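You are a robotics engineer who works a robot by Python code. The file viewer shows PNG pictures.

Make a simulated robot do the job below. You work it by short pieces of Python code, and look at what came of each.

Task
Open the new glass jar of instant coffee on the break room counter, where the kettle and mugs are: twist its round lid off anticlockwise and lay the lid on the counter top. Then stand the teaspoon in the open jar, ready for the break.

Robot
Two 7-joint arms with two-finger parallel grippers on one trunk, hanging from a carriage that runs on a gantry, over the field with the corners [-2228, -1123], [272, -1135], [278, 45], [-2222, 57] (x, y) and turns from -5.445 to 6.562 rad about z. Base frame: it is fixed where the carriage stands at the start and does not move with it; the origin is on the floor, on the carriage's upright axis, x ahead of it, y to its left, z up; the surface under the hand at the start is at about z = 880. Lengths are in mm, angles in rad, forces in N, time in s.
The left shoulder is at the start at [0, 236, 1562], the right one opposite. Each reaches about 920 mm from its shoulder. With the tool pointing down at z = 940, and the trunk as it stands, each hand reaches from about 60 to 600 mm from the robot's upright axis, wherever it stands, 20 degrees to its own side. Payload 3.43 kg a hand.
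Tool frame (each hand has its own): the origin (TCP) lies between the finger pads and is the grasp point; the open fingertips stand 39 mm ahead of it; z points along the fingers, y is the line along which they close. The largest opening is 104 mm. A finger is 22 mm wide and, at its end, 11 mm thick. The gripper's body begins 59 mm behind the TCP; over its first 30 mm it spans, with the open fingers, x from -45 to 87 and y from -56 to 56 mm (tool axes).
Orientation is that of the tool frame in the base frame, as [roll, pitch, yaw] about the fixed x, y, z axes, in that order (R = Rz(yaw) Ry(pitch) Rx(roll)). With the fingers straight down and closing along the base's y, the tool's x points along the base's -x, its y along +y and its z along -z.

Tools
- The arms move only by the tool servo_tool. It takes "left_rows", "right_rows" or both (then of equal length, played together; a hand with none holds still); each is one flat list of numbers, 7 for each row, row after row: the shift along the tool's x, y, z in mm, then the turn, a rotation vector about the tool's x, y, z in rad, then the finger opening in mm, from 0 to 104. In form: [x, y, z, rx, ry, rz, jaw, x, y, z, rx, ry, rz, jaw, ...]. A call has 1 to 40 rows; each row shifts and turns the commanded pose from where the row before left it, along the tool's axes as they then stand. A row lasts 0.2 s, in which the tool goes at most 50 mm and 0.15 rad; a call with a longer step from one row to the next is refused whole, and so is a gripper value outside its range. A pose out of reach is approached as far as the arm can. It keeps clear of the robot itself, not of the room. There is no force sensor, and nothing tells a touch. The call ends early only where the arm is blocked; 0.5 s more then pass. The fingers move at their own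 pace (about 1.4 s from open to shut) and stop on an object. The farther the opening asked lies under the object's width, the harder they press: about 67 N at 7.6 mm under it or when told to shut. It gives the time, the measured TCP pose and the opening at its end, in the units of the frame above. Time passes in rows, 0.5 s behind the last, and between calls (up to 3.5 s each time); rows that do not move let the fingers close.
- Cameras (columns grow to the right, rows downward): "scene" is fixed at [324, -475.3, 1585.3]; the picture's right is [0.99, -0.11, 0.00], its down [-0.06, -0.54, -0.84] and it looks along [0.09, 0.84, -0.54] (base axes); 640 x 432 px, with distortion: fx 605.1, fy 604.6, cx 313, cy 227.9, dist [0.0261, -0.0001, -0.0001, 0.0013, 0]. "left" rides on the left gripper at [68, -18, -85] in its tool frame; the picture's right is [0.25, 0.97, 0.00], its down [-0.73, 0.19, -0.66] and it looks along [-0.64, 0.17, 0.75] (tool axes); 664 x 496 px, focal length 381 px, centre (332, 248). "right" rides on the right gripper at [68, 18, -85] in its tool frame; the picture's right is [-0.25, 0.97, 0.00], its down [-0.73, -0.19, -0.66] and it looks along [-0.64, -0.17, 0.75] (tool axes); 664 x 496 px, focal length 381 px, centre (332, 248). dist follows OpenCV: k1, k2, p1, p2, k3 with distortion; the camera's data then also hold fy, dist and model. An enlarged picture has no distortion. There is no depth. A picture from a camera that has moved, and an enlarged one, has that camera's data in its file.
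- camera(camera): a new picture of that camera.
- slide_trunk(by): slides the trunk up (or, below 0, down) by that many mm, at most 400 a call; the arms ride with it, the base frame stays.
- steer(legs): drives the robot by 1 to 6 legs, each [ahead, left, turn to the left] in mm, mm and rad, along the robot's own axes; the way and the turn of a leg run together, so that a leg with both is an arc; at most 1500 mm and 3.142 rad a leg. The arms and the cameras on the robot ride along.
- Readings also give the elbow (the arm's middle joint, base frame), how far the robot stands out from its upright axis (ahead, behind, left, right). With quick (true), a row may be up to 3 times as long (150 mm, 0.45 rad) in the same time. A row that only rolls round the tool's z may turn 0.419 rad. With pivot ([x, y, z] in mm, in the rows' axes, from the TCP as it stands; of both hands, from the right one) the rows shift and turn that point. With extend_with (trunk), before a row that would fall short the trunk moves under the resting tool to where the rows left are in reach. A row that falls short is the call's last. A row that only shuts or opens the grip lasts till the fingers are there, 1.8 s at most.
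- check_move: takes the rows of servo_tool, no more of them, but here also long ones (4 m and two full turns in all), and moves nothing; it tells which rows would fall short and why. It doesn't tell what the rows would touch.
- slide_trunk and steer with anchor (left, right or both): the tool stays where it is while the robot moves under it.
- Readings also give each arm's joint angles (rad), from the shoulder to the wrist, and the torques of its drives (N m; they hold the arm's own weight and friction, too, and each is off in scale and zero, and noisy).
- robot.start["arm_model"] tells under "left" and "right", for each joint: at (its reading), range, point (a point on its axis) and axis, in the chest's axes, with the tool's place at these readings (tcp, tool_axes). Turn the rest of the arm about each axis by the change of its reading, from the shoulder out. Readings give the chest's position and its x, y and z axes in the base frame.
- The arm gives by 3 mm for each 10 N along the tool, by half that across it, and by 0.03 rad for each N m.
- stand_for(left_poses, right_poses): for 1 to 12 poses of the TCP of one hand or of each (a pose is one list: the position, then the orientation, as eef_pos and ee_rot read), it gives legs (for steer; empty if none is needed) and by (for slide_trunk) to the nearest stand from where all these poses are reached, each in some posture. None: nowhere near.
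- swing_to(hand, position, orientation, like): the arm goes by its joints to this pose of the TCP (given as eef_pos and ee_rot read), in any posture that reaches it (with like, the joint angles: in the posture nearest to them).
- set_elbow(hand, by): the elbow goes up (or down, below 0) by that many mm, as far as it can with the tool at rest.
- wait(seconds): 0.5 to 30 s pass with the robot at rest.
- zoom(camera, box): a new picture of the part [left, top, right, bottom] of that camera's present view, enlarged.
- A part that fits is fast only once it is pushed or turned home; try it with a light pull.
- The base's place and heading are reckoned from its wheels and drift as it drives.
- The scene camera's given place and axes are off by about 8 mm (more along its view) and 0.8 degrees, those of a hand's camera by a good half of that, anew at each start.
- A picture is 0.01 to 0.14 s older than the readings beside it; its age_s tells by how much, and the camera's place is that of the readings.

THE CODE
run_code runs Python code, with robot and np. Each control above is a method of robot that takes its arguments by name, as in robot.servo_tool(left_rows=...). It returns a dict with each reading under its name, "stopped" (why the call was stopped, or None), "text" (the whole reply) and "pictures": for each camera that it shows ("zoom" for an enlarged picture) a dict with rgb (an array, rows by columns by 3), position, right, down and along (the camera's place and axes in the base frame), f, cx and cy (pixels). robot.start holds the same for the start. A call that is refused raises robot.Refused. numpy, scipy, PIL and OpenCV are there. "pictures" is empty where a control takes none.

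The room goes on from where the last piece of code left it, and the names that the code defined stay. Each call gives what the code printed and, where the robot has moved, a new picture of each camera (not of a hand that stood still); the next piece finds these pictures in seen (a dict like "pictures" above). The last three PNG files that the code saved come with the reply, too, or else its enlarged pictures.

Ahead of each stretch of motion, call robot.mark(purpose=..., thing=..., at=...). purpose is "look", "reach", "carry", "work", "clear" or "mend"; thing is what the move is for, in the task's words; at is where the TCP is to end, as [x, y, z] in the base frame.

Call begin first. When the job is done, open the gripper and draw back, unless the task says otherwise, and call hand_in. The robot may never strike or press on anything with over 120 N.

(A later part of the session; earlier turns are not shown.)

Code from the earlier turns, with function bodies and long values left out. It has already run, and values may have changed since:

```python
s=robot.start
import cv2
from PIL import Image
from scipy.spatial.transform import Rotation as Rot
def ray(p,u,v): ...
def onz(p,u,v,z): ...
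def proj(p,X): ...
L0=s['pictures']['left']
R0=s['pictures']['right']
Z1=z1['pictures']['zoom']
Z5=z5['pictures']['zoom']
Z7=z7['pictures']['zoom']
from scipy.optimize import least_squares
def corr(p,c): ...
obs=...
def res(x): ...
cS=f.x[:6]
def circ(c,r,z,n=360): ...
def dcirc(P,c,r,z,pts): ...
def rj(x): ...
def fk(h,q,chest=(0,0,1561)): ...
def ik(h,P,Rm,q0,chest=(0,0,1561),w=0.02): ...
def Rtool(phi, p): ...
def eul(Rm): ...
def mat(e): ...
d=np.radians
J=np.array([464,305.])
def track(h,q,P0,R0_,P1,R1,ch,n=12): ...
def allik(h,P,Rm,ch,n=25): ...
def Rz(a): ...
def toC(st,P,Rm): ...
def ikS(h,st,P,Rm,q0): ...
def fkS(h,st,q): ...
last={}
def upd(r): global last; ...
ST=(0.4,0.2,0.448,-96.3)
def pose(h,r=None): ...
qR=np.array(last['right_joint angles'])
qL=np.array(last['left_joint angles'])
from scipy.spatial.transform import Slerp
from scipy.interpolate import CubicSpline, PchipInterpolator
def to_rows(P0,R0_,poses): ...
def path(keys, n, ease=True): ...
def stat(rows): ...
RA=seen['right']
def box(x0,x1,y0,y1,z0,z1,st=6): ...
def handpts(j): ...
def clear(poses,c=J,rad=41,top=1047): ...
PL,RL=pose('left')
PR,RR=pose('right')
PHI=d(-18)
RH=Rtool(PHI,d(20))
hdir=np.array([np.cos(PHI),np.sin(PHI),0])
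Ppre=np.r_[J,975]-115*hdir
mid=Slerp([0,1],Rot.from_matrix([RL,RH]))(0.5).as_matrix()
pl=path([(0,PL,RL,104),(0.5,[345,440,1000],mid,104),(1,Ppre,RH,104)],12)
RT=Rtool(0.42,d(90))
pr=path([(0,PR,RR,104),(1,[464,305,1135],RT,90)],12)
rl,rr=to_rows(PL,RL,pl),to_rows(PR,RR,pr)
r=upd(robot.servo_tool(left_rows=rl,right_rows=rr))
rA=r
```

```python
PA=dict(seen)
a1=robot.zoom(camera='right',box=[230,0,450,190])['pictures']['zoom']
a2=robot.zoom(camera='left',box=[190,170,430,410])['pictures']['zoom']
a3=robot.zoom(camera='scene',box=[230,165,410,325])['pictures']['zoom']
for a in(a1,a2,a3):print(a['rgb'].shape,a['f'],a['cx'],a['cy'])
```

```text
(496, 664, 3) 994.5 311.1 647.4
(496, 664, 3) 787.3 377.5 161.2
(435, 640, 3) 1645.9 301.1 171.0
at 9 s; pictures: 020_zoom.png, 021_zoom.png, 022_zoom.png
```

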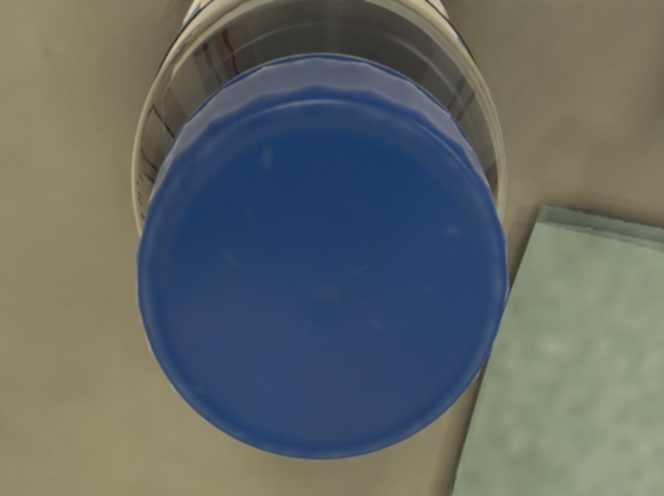

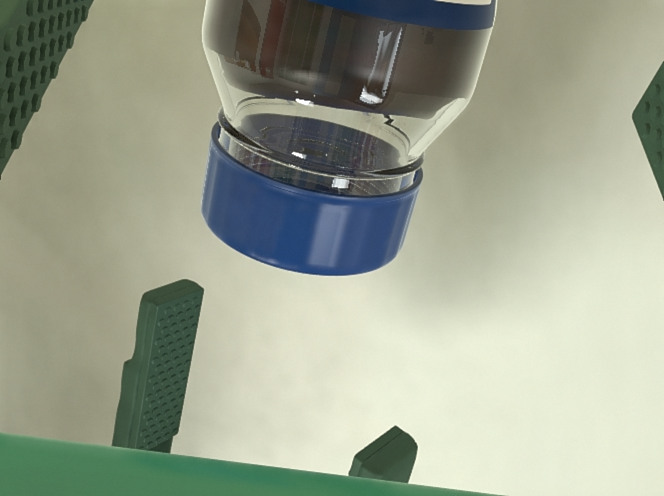

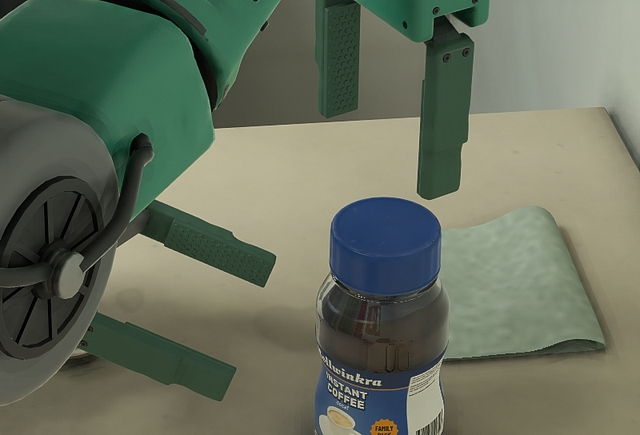

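```python
def tips(P,Rm,j,tz=39,hw=10):
    return np.array([[sx*hw,sy*j/2,tz] for sy in(-1,1) for sx in(1,-1)])@Rm.T+P
PL,RL=pose('left');PR,RR=pose('right')
ims=[];ZF={}
for h,bx in (('right',[160,150,260,250]),('right',[440,85,540,185]),('left',[140,95,240,195]),('left',[430,160,530,260])):
    Z=robot.zoom(camera=h,box=bx)['pictures']['zoom'];P,Rm=pose(h);ZF[(h,bx[0])]=Z
    im=Z['rgb'].copy();im=np.clip(im.astype(float)*1.8,0,255).astype(np.uint8)
    uv=proj(Z,tips(P,Rm,last[h+'_gripper_width']));print(h,uv.round(0).tolist())
    for u,v in uv: cv2.circle(im,(int(u),int(v)),3,(255,0,0),-1)
    ims.append(im)
Image.fromarray(np.hstack(ims[:2])).save('fr.png');Image.fromarray(np.hstack(ims[2:])).save('fl.png')
print(proj(a2,tips(PR,RR,90.2)));a3c=corr(a3,cS);print(proj(a3c,tips(PR,RR,90.2)),proj(a3c,tips(PL,RL,104.1)))
```

```text
right [[337.0, 118.0], [450.0, 330.0], [1591.0, -186.0], [1599.0, 78.0]]
right [[-1052.0, 441.0], [-939.0, 653.0], [202.0, 137.0], [210.0, 400.0]]
left [[326.0, 93.0], [322.0, 354.0], [1744.0, 435.0], [1625.0, 638.0]]
left [[-1112.0, -229.0], [-1116.0, 32.0], [306.0, 112.0], [187.0, 316.0]]
[[148.487 301.545]
 [193.12  285.828]
 [344.186 449.781]
 [384.332 421.485]]
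[[415.723 198.932]
 [446.213 188.067]
 [326.399 125.643]
 [355.617 116.184]] [[228.663 393.411]
 [238.946 369.918]
 [266.258 288.763]
 [276.103 266.068]]
at 9 s; pictures: fr.png, fl.png
```

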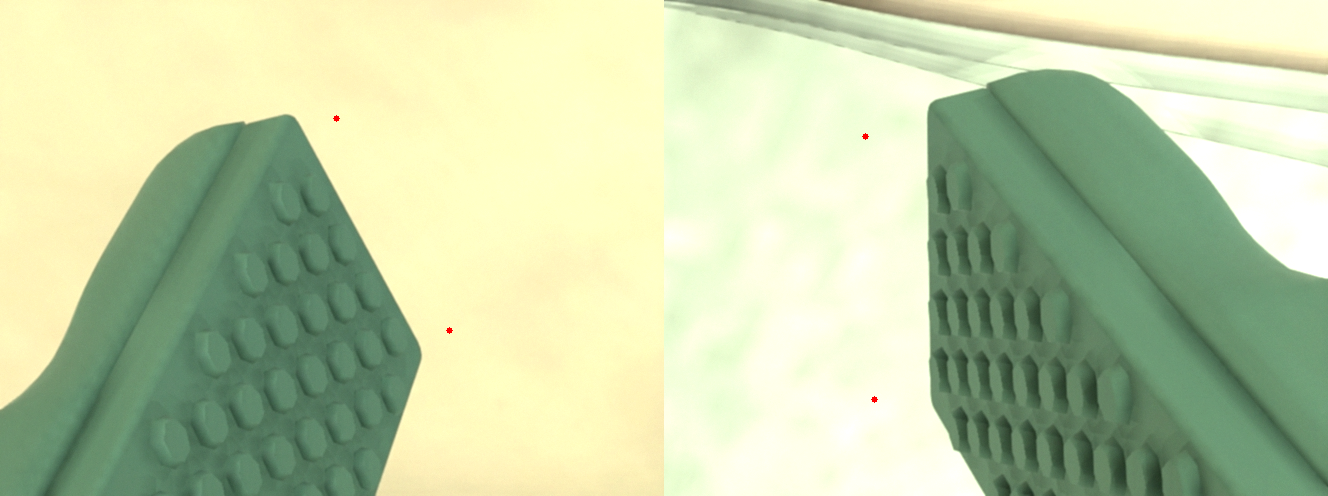

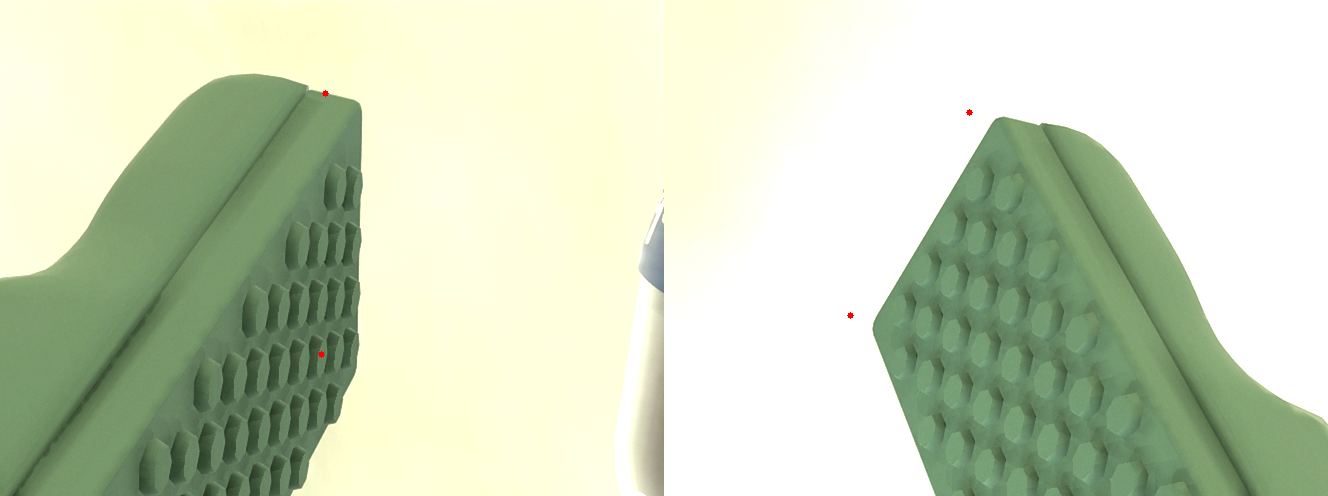

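```python
def hcorr(p,c,P,Rm):
    # correction c given in camera axes (right,down,along)
    C=np.c_[p['right'],p['down'],p['along']]
    return corr(p,np.r_[C@c[:3],C@c[3:]])
def lidcont(Z,seed,thr=25):
    im=cv2.GaussianBlur(Z['rgb'].astype(np.float32),(0,0),1.0);m=((im[...,2]-im[...,0])>thr).astype(np.uint8)
    n,lab=cv2.connectedComponents(m);m=(lab==lab[seed[1],seed[0]]).astype(np.uint8)
    c=max(cv2.findContours(m,cv2.RETR_EXTERNAL,cv2.CHAIN_APPROX_NONE)[0],key=len)[:,0,:].astype(float)
    return c+0.5
from scipy.spatial import ConvexHull
def sil(Z,c,rad,z0,z1,pts,ch=1.5):
    uv=proj(Z,np.r_[circ(c,rad,z0,90),circ(c,rad,z1-ch,90),circ(c,rad-ch,z1,90)])
    eq=ConvexHull(uv).equations;return (pts@eq[:,:2].T+eq[:,2]).max(1)
c1=lidcont(a1,(320,280),15)[::25];c2=lidcont(a2,(280,230),15);c2=c2[(c2[:,1]>165+ (c2[:,0]-210)*0.15)&~((c2[:,0]>220)&(c2[:,0]<410)&(c2[:,1]<225))][::12];c5=lidcont(Z5,(315,150),15)[::25]
rim2=np.array([(310,198),(250,180),(380,197),(218,155)],float)
fingR=[(ZF[('right',160)],0,(290,112)),(ZF[('right',160)],1,(423,355)),(ZF[('right',440)],2,(264,101)),(ZF[('right',440)],3,(268,402))]
fingL=[(ZF[('left',140)],0,(361,102)),(ZF[('left',140)],1,(358,373)),(ZF[('left',430)],2,(335,115)),(ZF[('left',430)],3,(208,328))]
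PLA,RLA,PRA,RRA=PL,RL,PR,RR
def resB(x):
    cs,cl,cr=x[:6],x[6:12],x[12:18];cx,cy,rad,z0,z1,hw,tz90,zt=x[18:26];r=[]
    fL=lambda Z:hcorr(Z,cl,0,0);fR=lambda Z:hcorr(Z,cr,0,0);fS=lambda Z:corr(Z,cs)
    def mm(Z,X,uv,sg): return list((proj(Z,X)-uv)*np.linalg.norm(np.array(X)-Z['position'])/Z['f']/sg)
    tR=tips(PRA,RRA,90.2,tz90,hw);tL=tips(PLA,RLA,104.1,39,hw)
    for Z,i,uv in fingR: r+=mm(fR(Z),tR[i],uv,0.3)
    for Z,i,uv in fingL: r+=mm(fL(Z),tL[i],uv,0.3)
    r+=mm(fL(a2),tR[0],(160,303),1.2)[:0]+mm(fL(a2),tR[1],(203,288),1.2)+mm(fL(a2),tR[3],(396,426),1.2)
    r+=mm(fS(a3),tR[2],(329,118),1.2)+mm(fS(a3),tR[3],(358,108),1.2)+mm(fS(a3),tL[2],(263,287),1.2)+mm(fS(a3),tL[3],(274,263),1.2)
    for Z,X,uv,sg in obs: r+=mm(fS(Z),X,uv,1.5)
    r+=list(sil(fR(a1),(cx,cy),rad,z0,z1,c1)*0.19/0.8)+list(sil(fL(a2),(cx,cy),rad,z0,z1,c2)*0.28/0.8)+list(sil(fS(Z5),(cx,cy),rad,z0,z1,c5)*0.27/0.8)
    r+=list(np.array(dcirc(fL(a2),(cx,cy),rad,z0,rim2))*0.28/0.6)
    r+=list((onz(fS(Z7),376,374,zt)-onz(fR(PA['right']),377,220,zt))[:2]/2)
    r+=list(cs[:3]/7)+list(cs[3:]/0.01)+list(cl[:3]/[3,3,7])+list(cl[3:]/0.006)+list(cr[:3]/[3,3,7])+list(cr[3:]/0.006)+[(hw-10.5)/0.7,(tz90-39)/4,(zt-880)/5]
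    return np.array(r)
B=least_squares(resB,np.r_[cS,np.zeros(12),464,305,32.5,1019,1046,10.5,39,880],x_scale=np.r_[[1,1,1,.003,.003,.003]*3,np.ones(8)])
print(B.x[:6],B.x[6:12],B.x[12:18],B.x[18:],sep='\n');print(B.fun.round(1))
print(np.sqrt(np.diag(np.linalg.inv(B.jac.T@B.jac)))[18:])
```

```text
[ 2.317 12.489 -8.039  0.007 -0.003 -0.004]
[-0.971 -1.275 -1.187 -0.005 -0.008  0.001]
[ 0.047  0.78   7.434  0.003 -0.003  0.   ]
[ 464.744  304.23    31.618 1021.944 1046.584   10.577   35.432  884.397]
[ 0.3  0.   0.1 -0.7 -0.1 -0.2 -0.   0.5  0.5  0.3 -0.1  0.4 -0.1 -0.2
  0.  -0.2  0.1  1.5 -0.9  0.7 -1.3  0.3 -0.2  0.6  0.5  0.4  0.4  0.4
  1.3  0.5  0.4  1.   0.8  0.1  1.   0.6  0.1 -0.9  0.4  0.9  0.2 -3.5
 -2.7 -0.9 -0.3  0.4 -0.2  0.3 -0.2  0.3 -0.   0.1  0.1  0.2  0.1  0.
  0.2  0.1 -0.1  0.  -0.  -0.1 -0.2 -0.4 -0.4 -0.5 -0.4 -0.5 -0.4 -0.7
 -0.4 -0.6 -0.2 -0.2  0.2  0.6 -0.5  0.6  0.5  0.7  0.5  0.6  0.9 -0.6
 -0.6 -0.6 -1.  -1.  -0.6 -0.3 -0.3 -0.3 -0.2 -0.4 -0.3 -0.2  0.  -0.2
 -0.1 -0.1 -0.2  0.2  0.  -0.2 -0.5 -0.4 -0.1  0.1  0.8  0.7  0.6  0.7
 -0.2 -0.2 -0.6 -0.4  0.5  1.   0.8  0.7  0.7  0.5  0.7  0.7  0.7  0.9
  0.7  0.4  0.2  0.1 -0.3  0.5  0.5  0.5  0.6  0.6  1.9  2.7  1.1  1.3
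 -1.   0.1  0.3  1.8 -1.1  0.7 -0.3 -0.4 -0.3 -0.4 -0.2 -0.8 -1.4  0.2
  0.   0.3  1.1  0.5 -0.4  0.   0.1 -0.9  0.9]
[0.332 0.257 0.147 0.471 0.499 0.107 0.773 2.682]
at 9 s; pictures: none, as the robot has not moved
```

```python
cS2,cL,cR=B.x[:6],B.x[6:12],B.x[12:18]
def intool(Z,uv,P,Rm,x=None,y=None):
    o,dd=ray(Z,*uv);o=Rm.T@(o-P);dd=Rm.T@dd
    t=(x-o[0])/dd[0] if x is not None else (y-o[1])/dd[1]
    return o+t*dd
P0r,R0r=pose('right',s)
def subcorner(im,uv):
    c=cv2.cornerSubPix(cv2.cvtColor(im,cv2.COLOR_RGB2GRAY),np.array([[uv]],np.float32),(4,4),(-1,-1),(3,30,0.01));return c[0,0]+0.5
for nm,Z,P,Rm,uvs in(('104',R0,P0r,R0r,[(186,175),(212,221),(498,97),(498,157)]),('90',PA['right'],PRA,RRA,[(202,174),(227,222),(477,106),(477,166)])):
    print(nm,[intool(hcorr(Z,cR,0,0),uv,P,Rm,x=x).round(1).tolist() for uv,x in zip(uvs,(10.5,-10.5,10.5,-10.5))])
print('pad rear',intool(hcorr(PA['right'],cR,0,0),(170,391),PRA,RRA,x=-10.5),intool(hcorr(PA['left'],cL,0,0),(517,378),PLA,RLA,x=-10.5))
J=B.x[18:20].copy()
Lc=hcorr(PA['left'],cL,0,0)
def prof(Z,uv):
    o,dd=ray(Z,*uv);t=((J-o[:2])@dd[:2])/(dd[:2]@dd[:2]);X=o+t*dd;return round(np.linalg.norm(X[:2]-J),1),round(X[2],1)
print([prof(Lc,uv) for uv in [(437,10),(430,40),(420,70),(405,103),(393,135),(389,170),(384,200),(372,226),(353,248)]])
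print([prof(Lc,uv) for uv in [(274,5),(270,40),(268,70),(265,100),(259,130),(251,160),(248,190),(251,210),(256,227)]])
a4=robot.zoom(camera='left',box=[220,0,470,260])['pictures']['zoom']
```

```text
104 [[10.5, -49.3, 35.4], [-10.5, -50.3, 36.4], [10.5, 54.0, 35.2], [-10.5, 54.7, 36.2]]
90 [[10.5, -44.8, 34.5], [-10.5, -45.5, 34.9], [10.5, 45.2, 34.9], [-10.5, 45.1, 35.6]]
pad rear [-10.5   -44.984 -32.321] [-10.5    52.858 -29.171]
[(np.float64(39.4), np.float64(885.1)), (np.float64(40.2), np.float64(898.3)), (np.float64(39.6), np.float64(912.4)), (np.float64(36.8), np.float64(929.3)), (np.float64(35.3), np.float64(946.4)), (np.float64(38.5), np.float64(965.1)), (np.float64(40.5), np.float64(982.1)), (np.float64(38.0), np.float64(999.1)), (np.float64(30.5), np.float64(1016.0))]
[(np.float64(39.8), np.float64(901.3)), (np.float64(39.1), np.float64(916.6)), (np.float64(37.7), np.float64(930.3)), (np.float64(36.8), np.float64(944.9)), (np.float64(37.4), np.float64(960.7)), (np.float64(39.0), np.float64(977.5)), (np.float64(38.1), np.float64(994.7)), (np.float64(34.6), np.float64(1006.4)), (np.float64(30.1), np.float64(1016.5))]
at 9 s; pictures: 027_zoom.png
```

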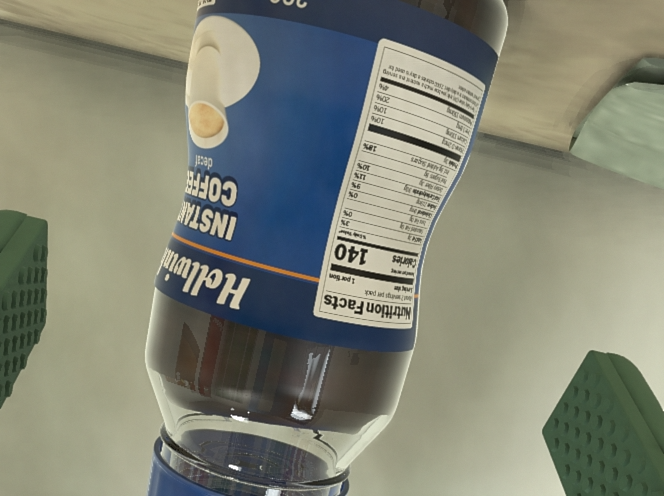

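```python
def crop(im,b,k=6,g=1.0):
    c=cv2.resize(im[b[1]:b[3],b[0]:b[2]],None,fx=k,fy=k,interpolation=cv2.INTER_CUBIC);return np.clip(c*g,0,255).astype(np.uint8)
A_=np.hstack([crop(R0['rgb'],[160,160,250,240],6,1.4),crop(R0['rgb'],[460,85,550,165],6,1.4)])
B_=np.hstack([crop(PA['right']['rgb'],[160,160,250,240],6,1.4),crop(PA['right']['rgb'],[460,85,550,165],6,1.4)])
Image.fromarray(np.vstack([A_,B_])).save('cmp.png')
Image.fromarray(((R0['rgb'].astype(float)+PA['right']['rgb'])*0.7).clip(0,255).astype(np.uint8)).resize((1328,992)).save('cmp2.png')
```

```text
at 9 s; pictures: cmp.png, cmp2.png
```

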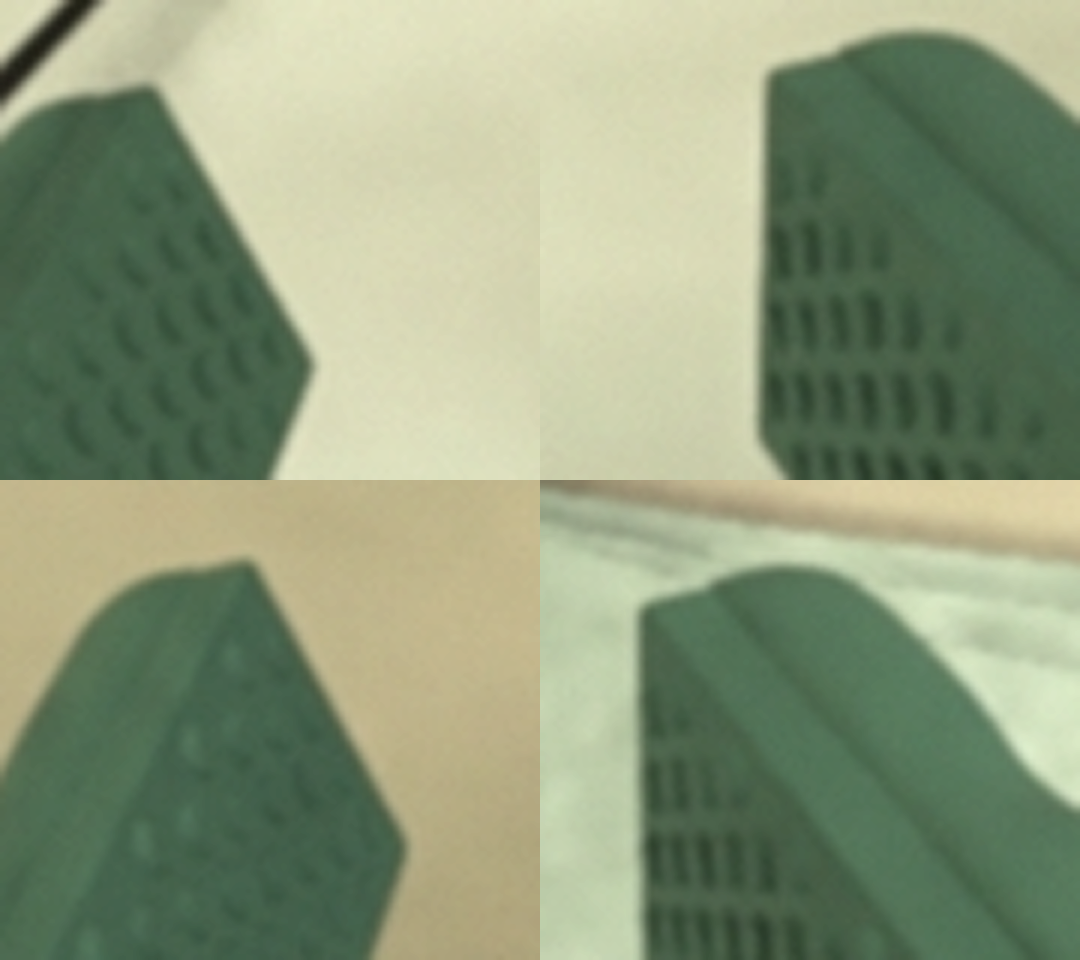

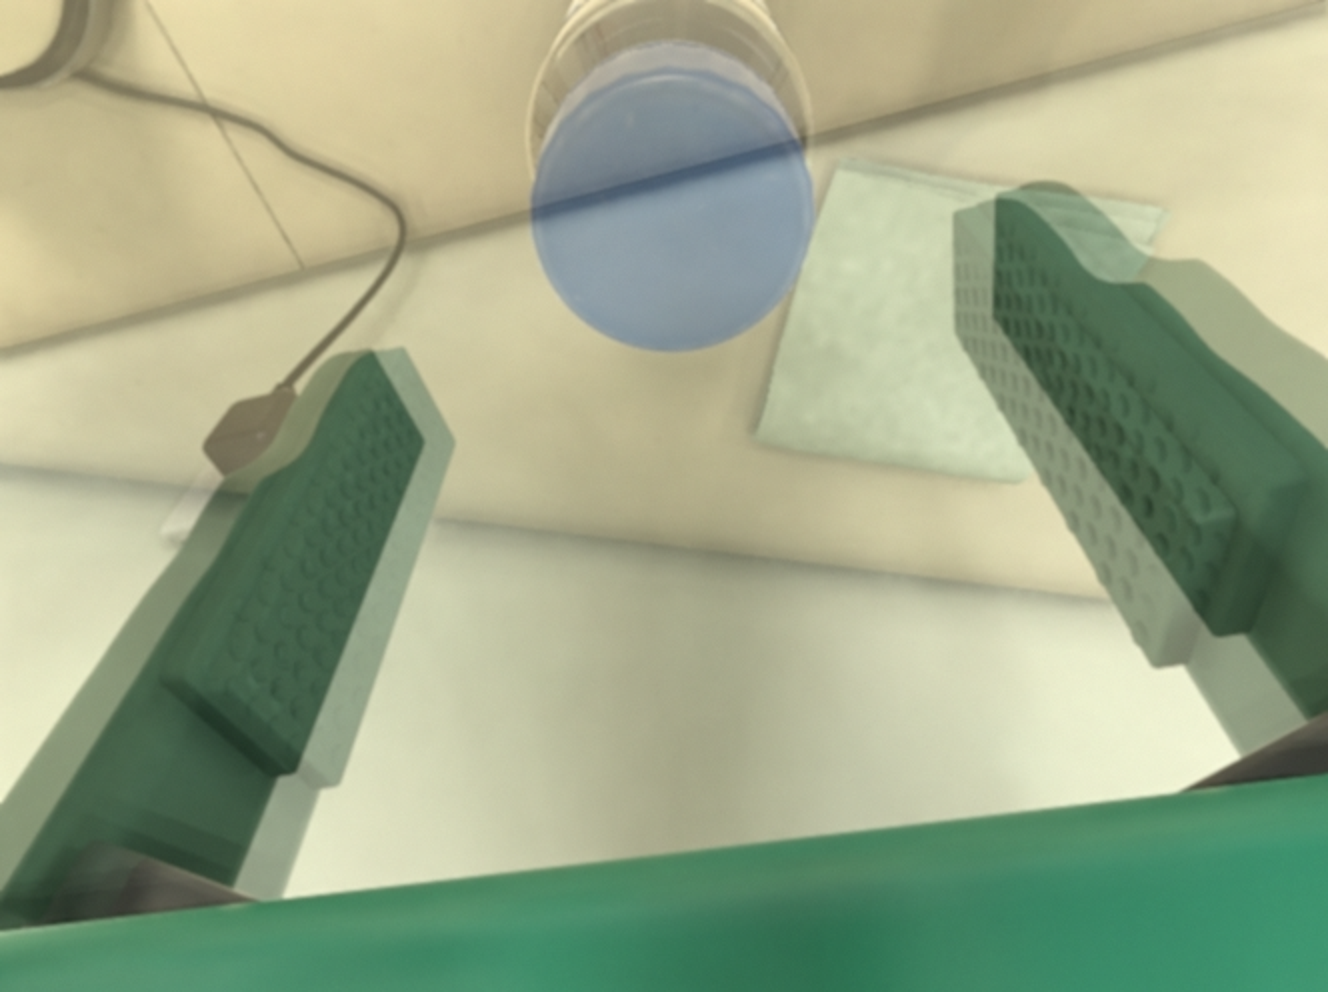

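```python
CT={}
for h,p in(('left',L0),('right',R0)):
    sg=1 if h=='left' else -1
    al=np.array([-0.6356,sg*0.1666,0.7543]);rt=np.array([sg*0.2535,0.9673,0.]);al/=np.linalg.norm(al);rt-=al*(rt@al);rt/=np.linalg.norm(rt)
    P,Rm=pose(h,s);print(Rm.T@(p['position']-P),(Rm.T@np.c_[p['right'],p['down'],p['along']]).T.round(4).tolist())
    CT[h]=(np.array([68.3,-sg*17.9,-85.4]),np.c_[rt,np.cross(al,rt),al])
def tpose(h,Z):
    C=np.c_[Z['right'],Z['down'],Z['along']];u,_,vt=np.linalg.svd(C@CT[h][1].T);Rm=u@vt
    return np.array(Z['position'])-Rm@CT[h][0],Rm
print(tpose('left',L0)[0],tpose('right',R0)[0])
c_=robot.camera(camera='right');print(c_.keys(),c_['text'])
for h in('left','right'):
    print(h,tpose(h,PA[h])[0],eul(tpose(h,PA[h])[1]),pose(h)[0])
print(tpose('right',a1)[0],tpose('left',a2)[0])
```

```text
[ 69.342 -17.324 -85.962] [[0.2512, 0.9679, -0.0016], [-0.7306, 0.1885, -0.6563], [-0.6351, 0.166, 0.7545]]
[ 67.457  17.957 -85.443] [[-0.2552, 0.9669, -0.0008], [-0.729, -0.1932, -0.6566], [-0.635, -0.1671, 0.7543]]
[ 411.715  532.124 1000.717] [ 613.904   12.01  1346.421]
dict_keys(['stopped', 'text', 'taken', 'pictures']) taken
left [353.088 340.55  974.674] [3.13  1.221 2.813] [353.2 341.7 975.9]
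right [ 464.126  302.433 1132.887] [-3.141 -0.    -2.719] [ 462.7  304.1 1134.4]
[ 464.126  302.433 1132.887] [353.088 340.55  974.674]
at 9 s; pictures: none, as the robot has not moved
```

```python
def place(h,Z,P,Rm,c=None):
    q=dict(Z);C=Rm@CT[h][1];q['position']=P+Rm@CT[h][0];q['right'],q['down'],q['along']=C.T
    return q if c is None else hcorr(q,c,0,0)
for h in CT: CT[h]=(np.array([68.,-18. if h=='left' else 18.,-85.]),CT[h][1])
def avg(h,Z,r):
    p1,r1=tpose(h,Z);p2,r2=pose(h,r);return (p1+p2)/2,Rot.from_matrix([r1,r2]).mean().as_matrix()
PLA,RLA=avg('left',a2,rA);PRA,RRA=avg('right',a1,rA);I3=np.eye(3);O3=np.zeros(3)
f104=[(160+152/6,160+85/6),(160+315/6,160+366/6),(460+(768-540)/6,85+72/6),(460+(759-540)/6,85+437/6)]
def resB(x):
    cs,cl,cr=x[:6],x[6:12],x[12:18];cx,cy,rad,z0,z1,hw,tz90,zt=x[18:26];r=[]
    fL=lambda Z:place('left',Z,PLA,RLA,cl);fR=lambda Z:place('right',Z,PRA,RRA,cr);fS=lambda Z:corr(Z,cs)
    def mm(Z,X,uv,sg): return list((proj(Z,X)-uv)*np.linalg.norm(np.array(X)-Z['position'])/Z['f']/sg)
    tR=tips(PRA,RRA,90.2,tz90,hw);tL=tips(PLA,RLA,104.1,39,hw)
    for Z,i,uv in fingR: r+=mm(fR(Z),tR[i],uv,0.3)
    for Z,i,uv in fingL: r+=mm(fL(Z),tL[i],uv,0.3)
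    for i,uv in enumerate(f104): r+=mm(place('right',R0,O3,I3,cr),tips(O3,I3,104.2,39,hw)[i],uv,0.3)
    r+=mm(fL(a2),tR[1],(203,288),1.2)+mm(fL(a2),tR[3],(396,426),1.2)
    r+=mm(fS(a3),tR[2],(329,118),1.2)+mm(fS(a3),tR[3],(358,108),1.2)+mm(fS(a3),tL[2],(263,287),1.2)+mm(fS(a3),tL[3],(274,263),1.2)
    for Z,X,uv,sg in obs: r+=mm(fS(Z),X,uv,2)
    n0=len(r)
    r+=list(sil(fR(a1),(cx,cy),rad,z0,z1,c1)*0.19/1.2)+list(sil(fL(a2),(cx,cy),rad,z0,z1,c2)*0.28/1.2)+list(sil(fS(Z5),(cx,cy),rad,z0,z1,c5)*0.27/1.2)
    r+=list(np.array(dcirc(fL(a2),(cx,cy),rad,z0,rim2))*0.28/0.8)
    r+=list((onz(fS(Z7),376,374,zt)-onz(fR(PA['right']),377,220,zt))[:2]/2)
    r+=list(cs[:3]/7)+list(cs[3:]/0.01)+list(cl[:3]/[3,3,7])+list(cl[3:]/0.006)+list(cr[:3]/[3,3,7])+list(cr[3:]/0.006)+[(hw-10.5)/0.7,(tz90-39)/4,(zt-880)/5]
    return np.array(r)
B=least_squares(resB,B.x,x_scale=np.r_[[1,1,1,.003,.003,.003]*3,np.ones(8)])
print(B.x[:6],B.x[6:12],B.x[12:18],B.x[18:],sep='\n');print(B.fun.round(1))
cS2,cL,cR=B.x[:6],B.x[6:12],B.x[12:18];J=B.x[18:20].copy()
```

```text
[ 2.147 11.849 -7.719  0.006 -0.004 -0.004]
[-1.521 -1.917 -1.813  0.    -0.008  0.003]
[-2.362 -0.025  9.745  0.003 -0.    -0.   ]
[ 464.947  303.361   31.519 1021.175 1045.739   10.512   36.535  883.157]
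[ 0.3  0.5 -0.1 -0.5 -0.1  0.1 -0.   0.4  0.4  0.3 -0.2  0.1 -0.1 -0.
  0.3 -0.  -0.1 -0.3  0.2  0.  -0.2 -0.6 -0.1  0.2  0.2  1.1 -0.9  0.1
 -0.8  0.9  0.2  1.2 -0.  -0.1 -0.1 -0.   0.8 -0.4  0.1  0.5  0.5 -0.2
  0.6  0.4  0.  -0.7  0.2  0.6  0.1 -2.4 -1.8 -0.6 -0.2  0.3 -0.1  0.2
 -0.1  0.2 -0.   0.   0.1  0.1  0.  -0.   0.1  0.  -0.1 -0.1 -0.1 -0.2
 -0.2 -0.4 -0.4 -0.4 -0.4 -0.4 -0.4 -0.6 -0.4 -0.5 -0.3 -0.2  0.1  0.3
 -0.4  0.3  0.3  0.4  0.3  0.4  0.6 -0.5 -0.5 -0.5 -0.7 -0.8 -0.5 -0.3
 -0.3 -0.3 -0.2 -0.3 -0.2 -0.2  0.  -0.1 -0.  -0.  -0.1  0.2  0.1  0.
 -0.2 -0.   0.2  0.3  0.5  0.5  0.5  0.5  0.   0.  -0.3 -0.2  0.5  0.8
  0.7  0.6  0.6  0.5  0.6  0.6  0.6  0.7  0.5  0.3  0.2  0.1 -0.2  0.4
  0.4  0.4  0.5  0.4  1.4  1.9  0.8  0.8 -0.7  0.1  0.3  1.7 -1.1  0.6
 -0.4 -0.4 -0.5 -0.6 -0.3  0.1 -1.4  0.6 -0.8 -0.   1.4  0.5 -0.  -0.
  0.  -0.6  0.6]
at 9 s; pictures: none, as the robot has not moved
```

```python
J=np.array([465,303.5])
RH=Rtool(PHI,d(20));Phold=np.r_[J,952.5]-16*RH[:,2]
RT=Rtool(0.40,d(90));Plid=np.r_[J,1060.5]
pl=path([(0,PLA,RLA,104),(1,Phold,RH,96)],7)
pr=path([(0,PRA,RRA,90),(1,Plid,RT,80)],7)
print(Phold,clear(pl,J,40),clear(pr,J,40))
rl=to_rows(PLA,RLA,pl)+[0,0,0,0,0,0,60];rr=to_rows(PRA,RRA,pr)+[0,0,0,0,0,0,80]
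print(robot.check_move(left_rows=rl,right_rows=rr)['text'])
robot.mark(purpose='reach',thing='jar of instant coffee and its lid',at=[float(x) for x in Phold])
r=upd(robot.servo_tool(left_rows=rl,right_rows=rr));rB=r
print(r['left_joint torques'],r['right_joint torques'])
```

```text
[450.701 308.146 957.972] (np.float64(8.0), np.float64(16.3)) (np.float64(7.2), np.float64(141.5))
every row is in reach
stopped None
clock 12.5
left_eef_pos [451.1, 308.1, 958.5]
left_ee_rot [-3.141, 1.223, 2.832]
left_gripper_width 78.5
left_joint angles [-0.038, 0.075, -0.185, 1.492, 1.471, -0.827, -1.237]
right_eef_pos [465.6, 304.6, 1061.3]
right_ee_rot [3.138, -0.003, -2.744]
right_gripper_width 79.2
right_joint angles [-0.51, 0.895, -0.243, 1.068, 2.41, 2.129, 2.969]
robot x, y, heading [-2.2, 0.5, 0.444]
chest position [0.4, 0.1, 1464.7]
[0.81, 14.82, 9.84, 10.53, 1.03, 0.4, 0.08] [0.18, 24.18, 15.79, 8.52, 0.46, 0.48, 0.49]
at 13 s; pictures: scene, right, left
```

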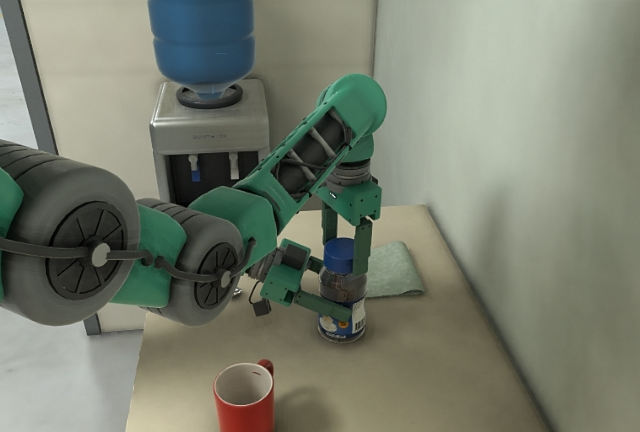

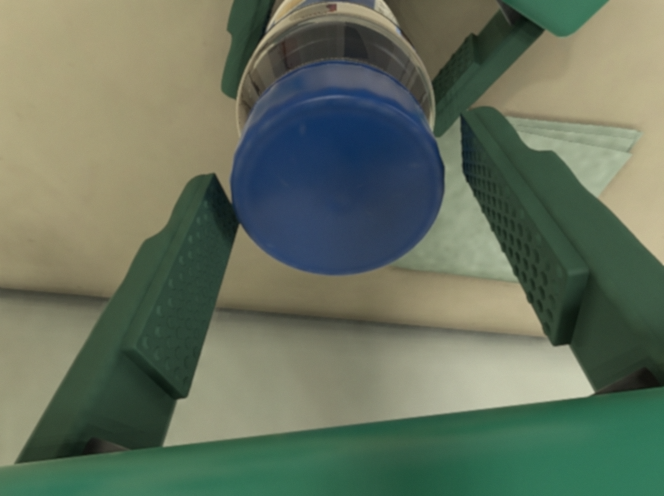

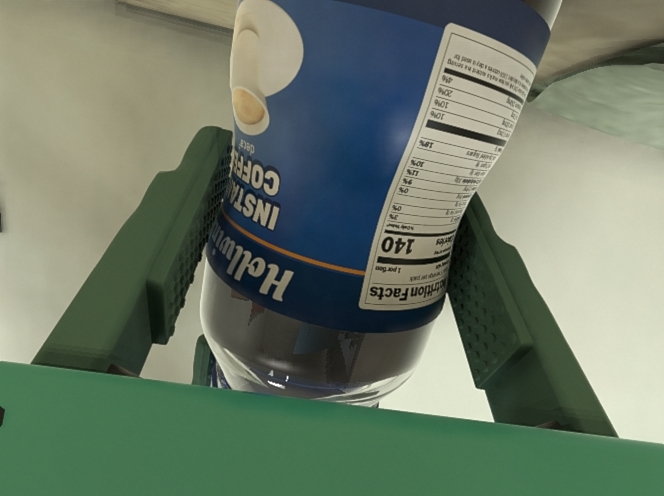

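```python
PB=dict(seen)
b1=robot.zoom(camera='right',box=[180,30,500,290])['pictures']['zoom']
b2=robot.zoom(camera='scene',box=[235,205,405,350])['pictures']['zoom']
def lid_in_tool(Z,seed,x0=(0,0,15),rad=31.5):
    Zt=place('right',Z,O3,I3,cR);c=lidcont(Z,seed,15)[::15]
    def rr_(x):
        uv=proj(Zt,np.r_[circ(x[:2],rad,x[2]+24.6,90),circ(x[:2],rad,x[2]+1.5,90),circ(x[:2],rad-1.5,x[2],90)])
        eq=ConvexHull(uv).equations;return (c@eq[:,:2].T+eq[:,2]).max(1)
    o=least_squares(rr_,x0,loss='soft_l1');return o.x,np.abs(o.fun).mean()
print(lid_in_tool(b1,(330,280)))
Zt=place('right',PB['right'],O3,I3,cR)
print([intool(Zt,uv,O3,I3,x=x).round(1).tolist() for uv,x in zip([(214,173),(239,222),(461,113),(463,173)],(10.5,-10.5,10.5,-10.5))])
```

```text
(array([ 1.608, -0.154, 15.39 ]), np.float64(1.7672998414926184))
[[10.5, -40.0, 34.3], [-10.5, -40.3, 34.4], [10.5, 40.0, 34.0], [-10.5, 40.0, 34.4]]
at 13 s; pictures: 032_zoom.png, 033_zoom.png
```

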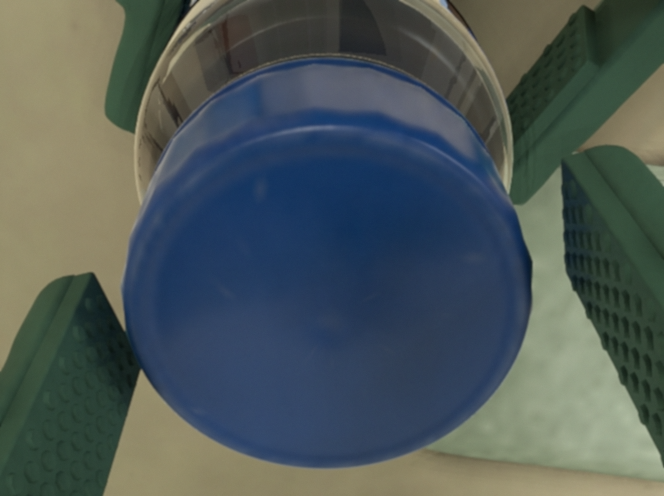

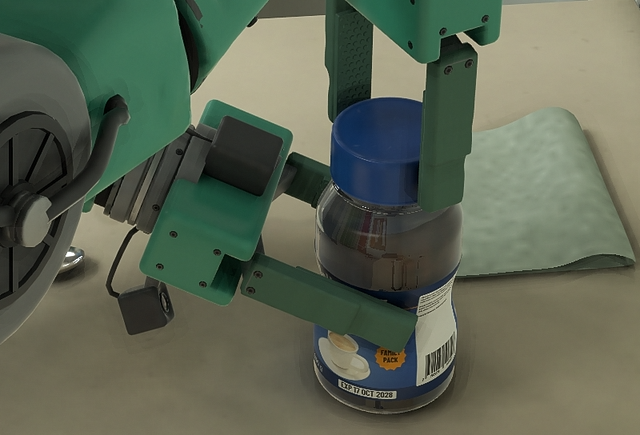

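```python
JW=50
test=[1.4,0,4,0,0,0,72]+[0,0,0,0,0,-0.4,JW]*14
print(robot.check_move(right_rows=test)['text'])
robot.mark(purpose='reach',thing='lid',at=[float(J[0]),float(J[1]),1056.5])
r=robot.servo_tool(right_rows=[1.4,0,4,0,0,0,72, 0,0,0,0,0,0,JW]);print(r['right_gripper_width'],r['right_eef_pos'],r['right_joint torques'],r['stopped'])
rC0=r
robot.mark(purpose='work',thing='lid',at=[float(J[0]),float(J[1]),1058.0])
rows=[]
for a,up in [(0.05,0),(0.09,0),(0.12,0.1),(0.145,0.15)]+[(0.145,0.15)]*8: rows+=[0,0,-up,0,0,-a,JW]
TW=sum(rows[5::7]);UP=-sum(rows[2::7]);print(TW,UP)
r=upd(robot.servo_tool(right_rows=rows));rC=r
print(r['left_joint torques'],r['right_joint torques'])
```

```text
every row is in reach
65.1 [463.7, 303.4, 1056.7] [0.18, 24.53, 15.79, 8.55, 0.55, 0.48, 0.5] None
-1.565 1.45
stopped None
clock 16.6
left_eef_pos [448.9, 308.5, 955.3]
left_ee_rot [-3.128, 1.223, 2.85]
left_gripper_width 74.9
left_joint angles [-0.035, 0.072, -0.188, 1.491, 1.482, -0.824, -1.248]
right_eef_pos [465.5, 304.3, 1058.7]
right_ee_rot [-3.136, -0.011, -1.181]
right_gripper_width 65.1
right_joint angles [-0.513, 0.864, -0.19, 1.04, 2.398, 2.124, 1.408]
robot x, y, heading [-2.2, 0.5, 0.444]
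chest position [0.2, 0.1, 1464.7]
[-2.13, 19.33, 12.73, 13.32, 2.03, 0.05, 0.02] [-3.5, 25.12, 16.49, 8.91, 1.9, 0.96, 0.38]
at 17 s; pictures: scene, right, left
```

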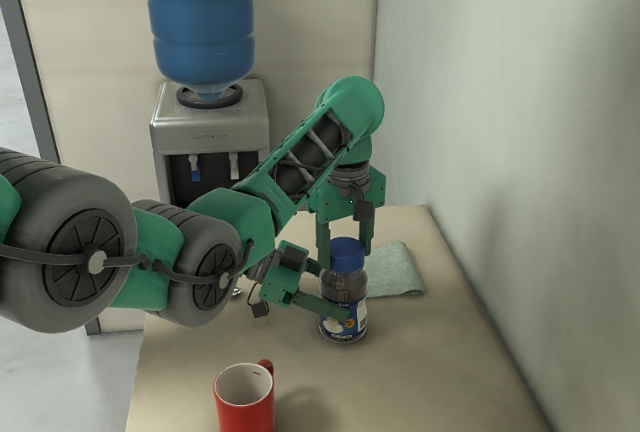

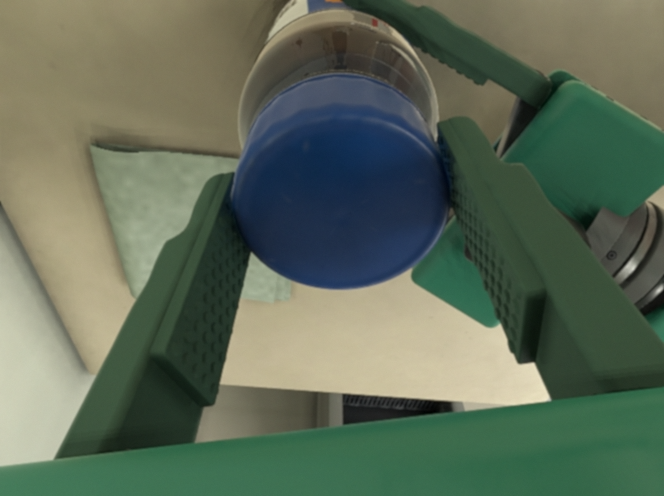

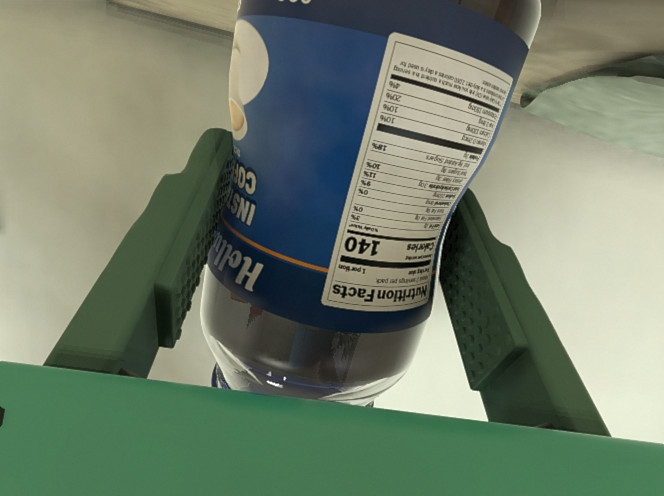

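```python
PC=dict(seen)
c1z=robot.zoom(camera='right',box=[180,30,500,290])['pictures']['zoom']
c2z=robot.zoom(camera='scene',box=[270,225,430,355])['pictures']['zoom']
print(lid_in_tool(c1z,(330,280)))
Image.fromarray(np.hstack([Z1['rgb'][:,170:430],c2z['rgb'][:,170:430]])).resize((1040,870),Image.BICUBIC).save('cmp.png')
Image.fromarray(np.hstack([b1['rgb'],c1z['rgb']])).save('cmp2.png')
def jac(h,q):
    p0,r0,_=fkS(h,ST,q);Jm=np.zeros((6,7))
    for i in range(7):
        dq=np.array(q,float);dq[i]+=1e-4;p,r_,_=fkS(h,ST,dq)
        Jm[:3,i]=(p-p0)/1e-4/1000;Jm[3:,i]=Rot.from_matrix(r_@r0.T).as_rotvec()/1e-4
    return Jm
def wrench(h,r,ref):
    dt=np.array(r[h+'_joint torques'])-ref[h+'_joint torques']
    return np.linalg.lstsq(jac(h,r[h+'_joint angles']).T,dt,rcond=None)[0]
print('force the hand exerts: left',wrench('left',rC,rB),'right',wrench('right',rC,rB))
```

```text
(array([-0.331,  0.592,  9.484]), np.float64(15.200808939927233))
force the hand exerts: left [ 6.734 -2.838  2.689 -0.322 -0.39  -0.725] right [-3.093  5.434 -0.033  0.035  0.252  0.109]
at 17 s; pictures: cmp.png, cmp2.png
```

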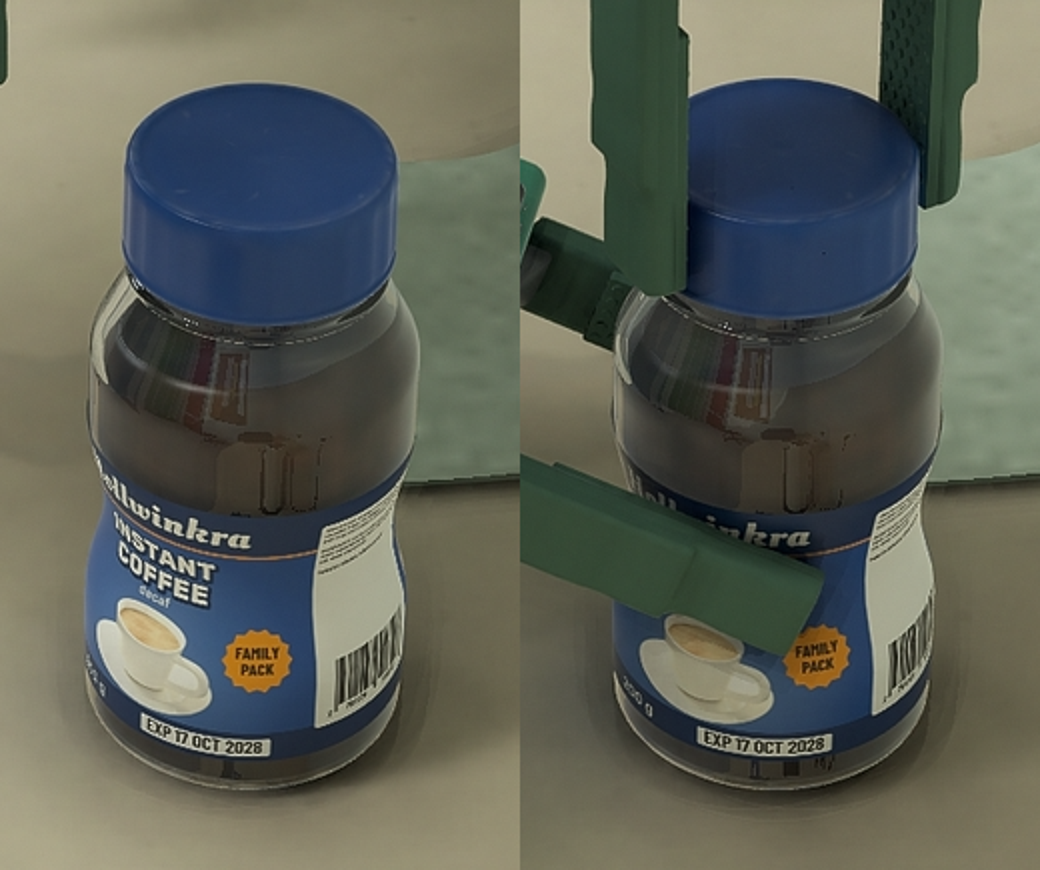

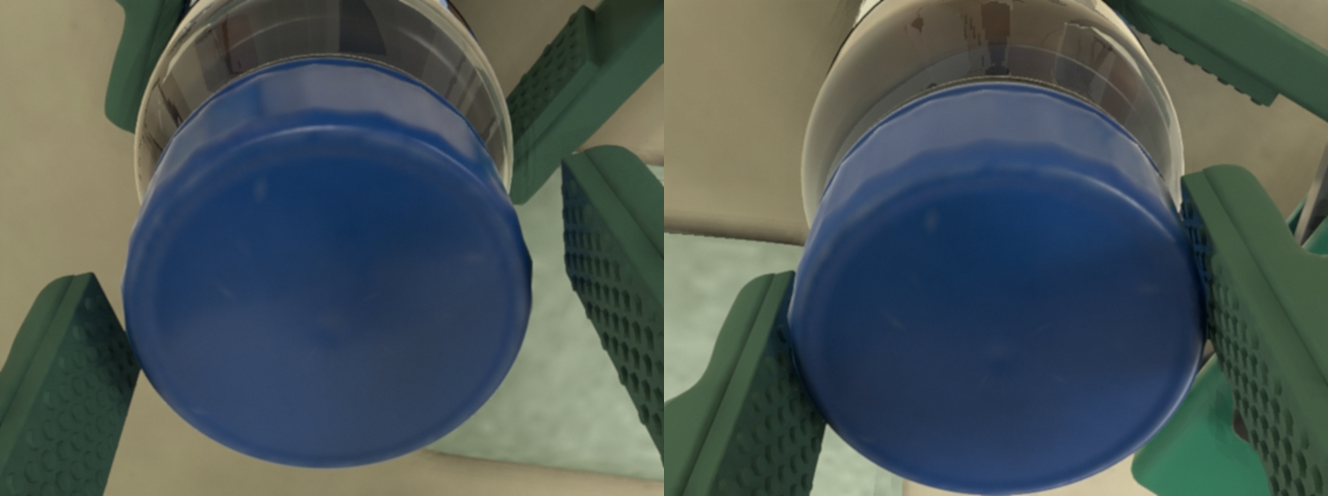

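```python
P,Rm=pose('right');n=29;da=0.145
ps=[(P+np.array([0.6,-0.9,0])*min(1,(i+1)/8)+[0,0,5.5*(i+1)/n],Rz(da*(i+1))@Rm,JW) for i in range(n)]
rows=to_rows(P,Rm,ps)
# keep the roll purely about the tool's z
a=np.array(rows).reshape(-1,7);a[:,3:5]=0;a[:,5]=-da;rows=[float(x) for x in a.ravel()]
print(robot.check_move(right_rows=rows)['text'])
robot.mark(purpose='work',thing='lid',at=[float(J[0]),float(J[1]),1063.5])
r=upd(robot.servo_tool(right_rows=rows));rD=r
print('force the hand exerts: left',wrench('left',r,rB),'right',wrench('right',r,rB))
d2z=robot.zoom(camera='scene',box=[270,225,430,355])['pictures']['zoom']
Image.fromarray(np.hstack([c2z['rgb'][:,170:430],d2z['rgb'][:,170:430]])).resize((1040,870),Image.BICUBIC).save('cmp.png')
```

```text
every row is in reach
stopped None
clock 22.8
left_eef_pos [450.3, 307.5, 957.2]
left_ee_rot [-3.128, 1.222, 2.844]
left_gripper_width 74.9
left_joint angles [-0.038, 0.068, -0.18, 1.508, 1.456, -0.833, -1.211]
right_eef_pos [464.7, 303.2, 1063.8]
right_ee_rot [3.139, 0.003, 3.031]
right_gripper_width 65.1
right_joint angles [-0.511, 0.759, 0.028, 0.946, 2.395, 2.147, -2.815]
robot x, y, heading [-2.2, 0.5, 0.444]
chest position [-1.7, -0.8, 1460.2]
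force the hand exerts: left [ 1.991 -0.395  2.899 -0.354 -0.884 -0.491] right [ 0.699  2.663  0.008 -0.603  0.444  0.025]
at 23 s; pictures: scene, right, cmp.png
```

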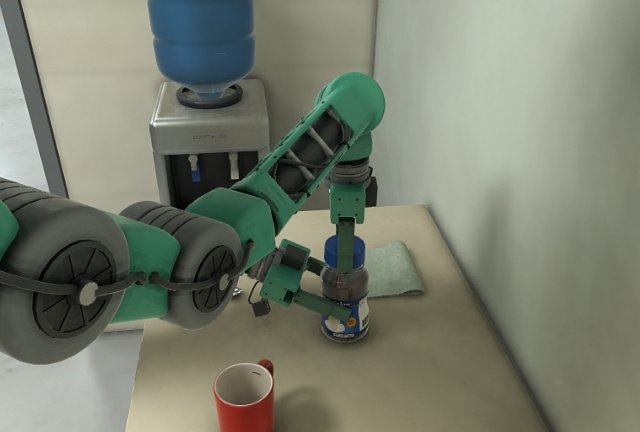

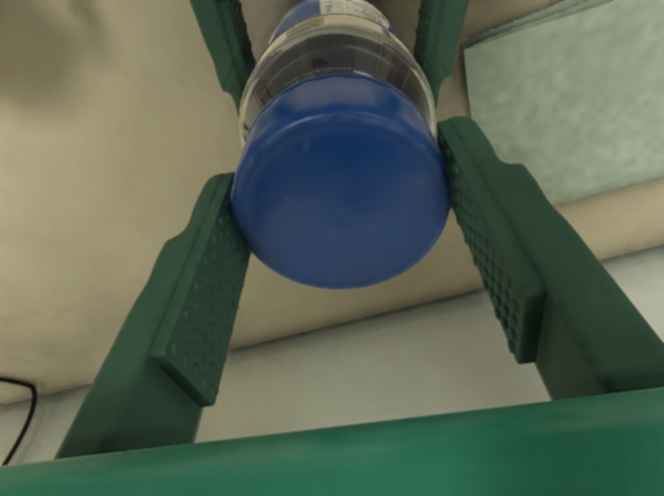

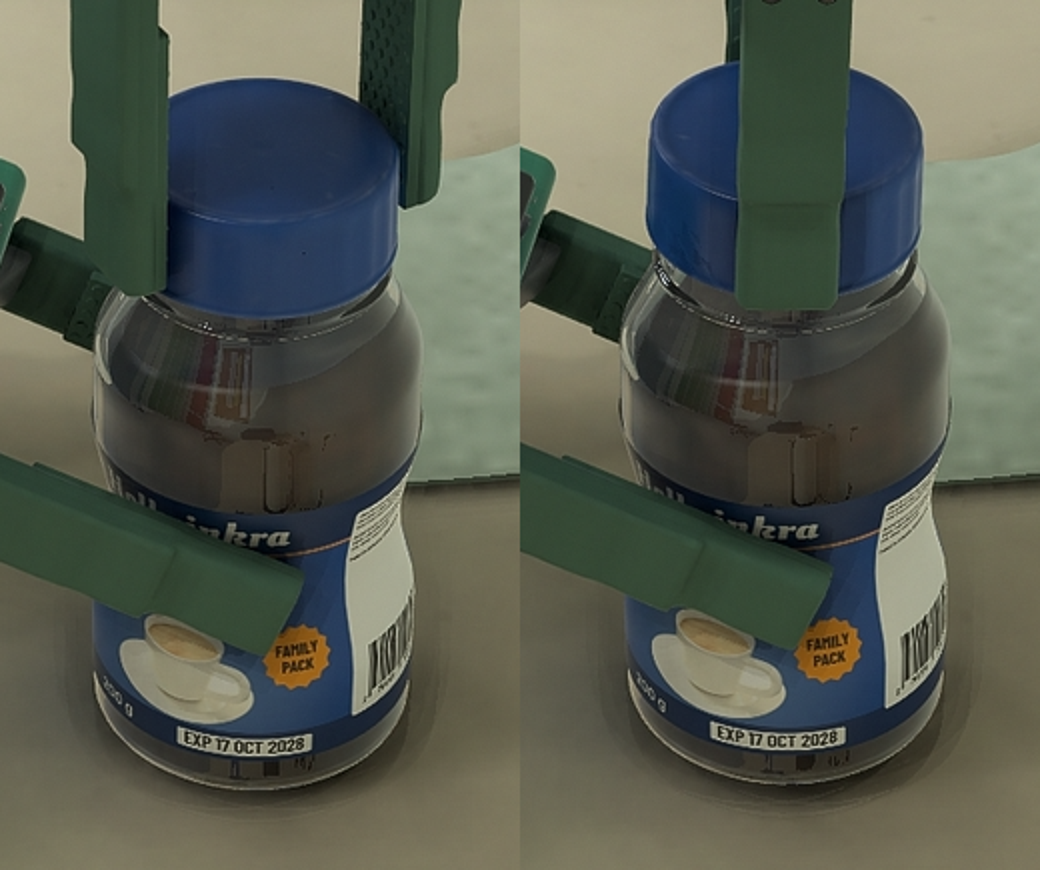

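```python
robot.mark(purpose='carry',thing='lid',at=[float(J[0]),float(J[1]),1069.5])
r=upd(robot.servo_tool(right_rows=[0,0,-3,0,0,0,JW]*2));rE=r
print('force the hand exerts: left',wrench('left',r,rB),'right',wrench('right',r,rB))
e2z=robot.zoom(camera='scene',box=[270,225,430,355])['pictures']['zoom']
Image.fromarray(np.hstack([d2z['rgb'][:,170:430],e2z['rgb'][:,170:430]])).resize((1040,870),Image.BICUBIC).save('cmp.png')
```

```text
stopped None
clock 23.7
left_eef_pos [450.4, 307.4, 957.3]
left_ee_rot [-3.128, 1.222, 2.844]
left_gripper_width 74.9
left_joint angles [-0.038, 0.068, -0.18, 1.508, 1.456, -0.833, -1.211]
right_eef_pos [463.2, 304.2, 1070.7]
right_ee_rot [3.139, 0.0, 3.027]
right_gripper_width 65.1
right_joint angles [-0.511, 0.759, 0.037, 0.951, 2.382, 2.168, -2.826]
robot x, y, heading [-2.2, 0.5, 0.444]
chest position [-1.7, -0.8, 1460.2]
force the hand exerts: left [-0.155 -0.979  4.47  -0.18  -0.505 -0.233] right [-1.587  1.131  1.585 -0.377 -0.065  0.019]
at 24 s; pictures: scene, right, cmp.png
```

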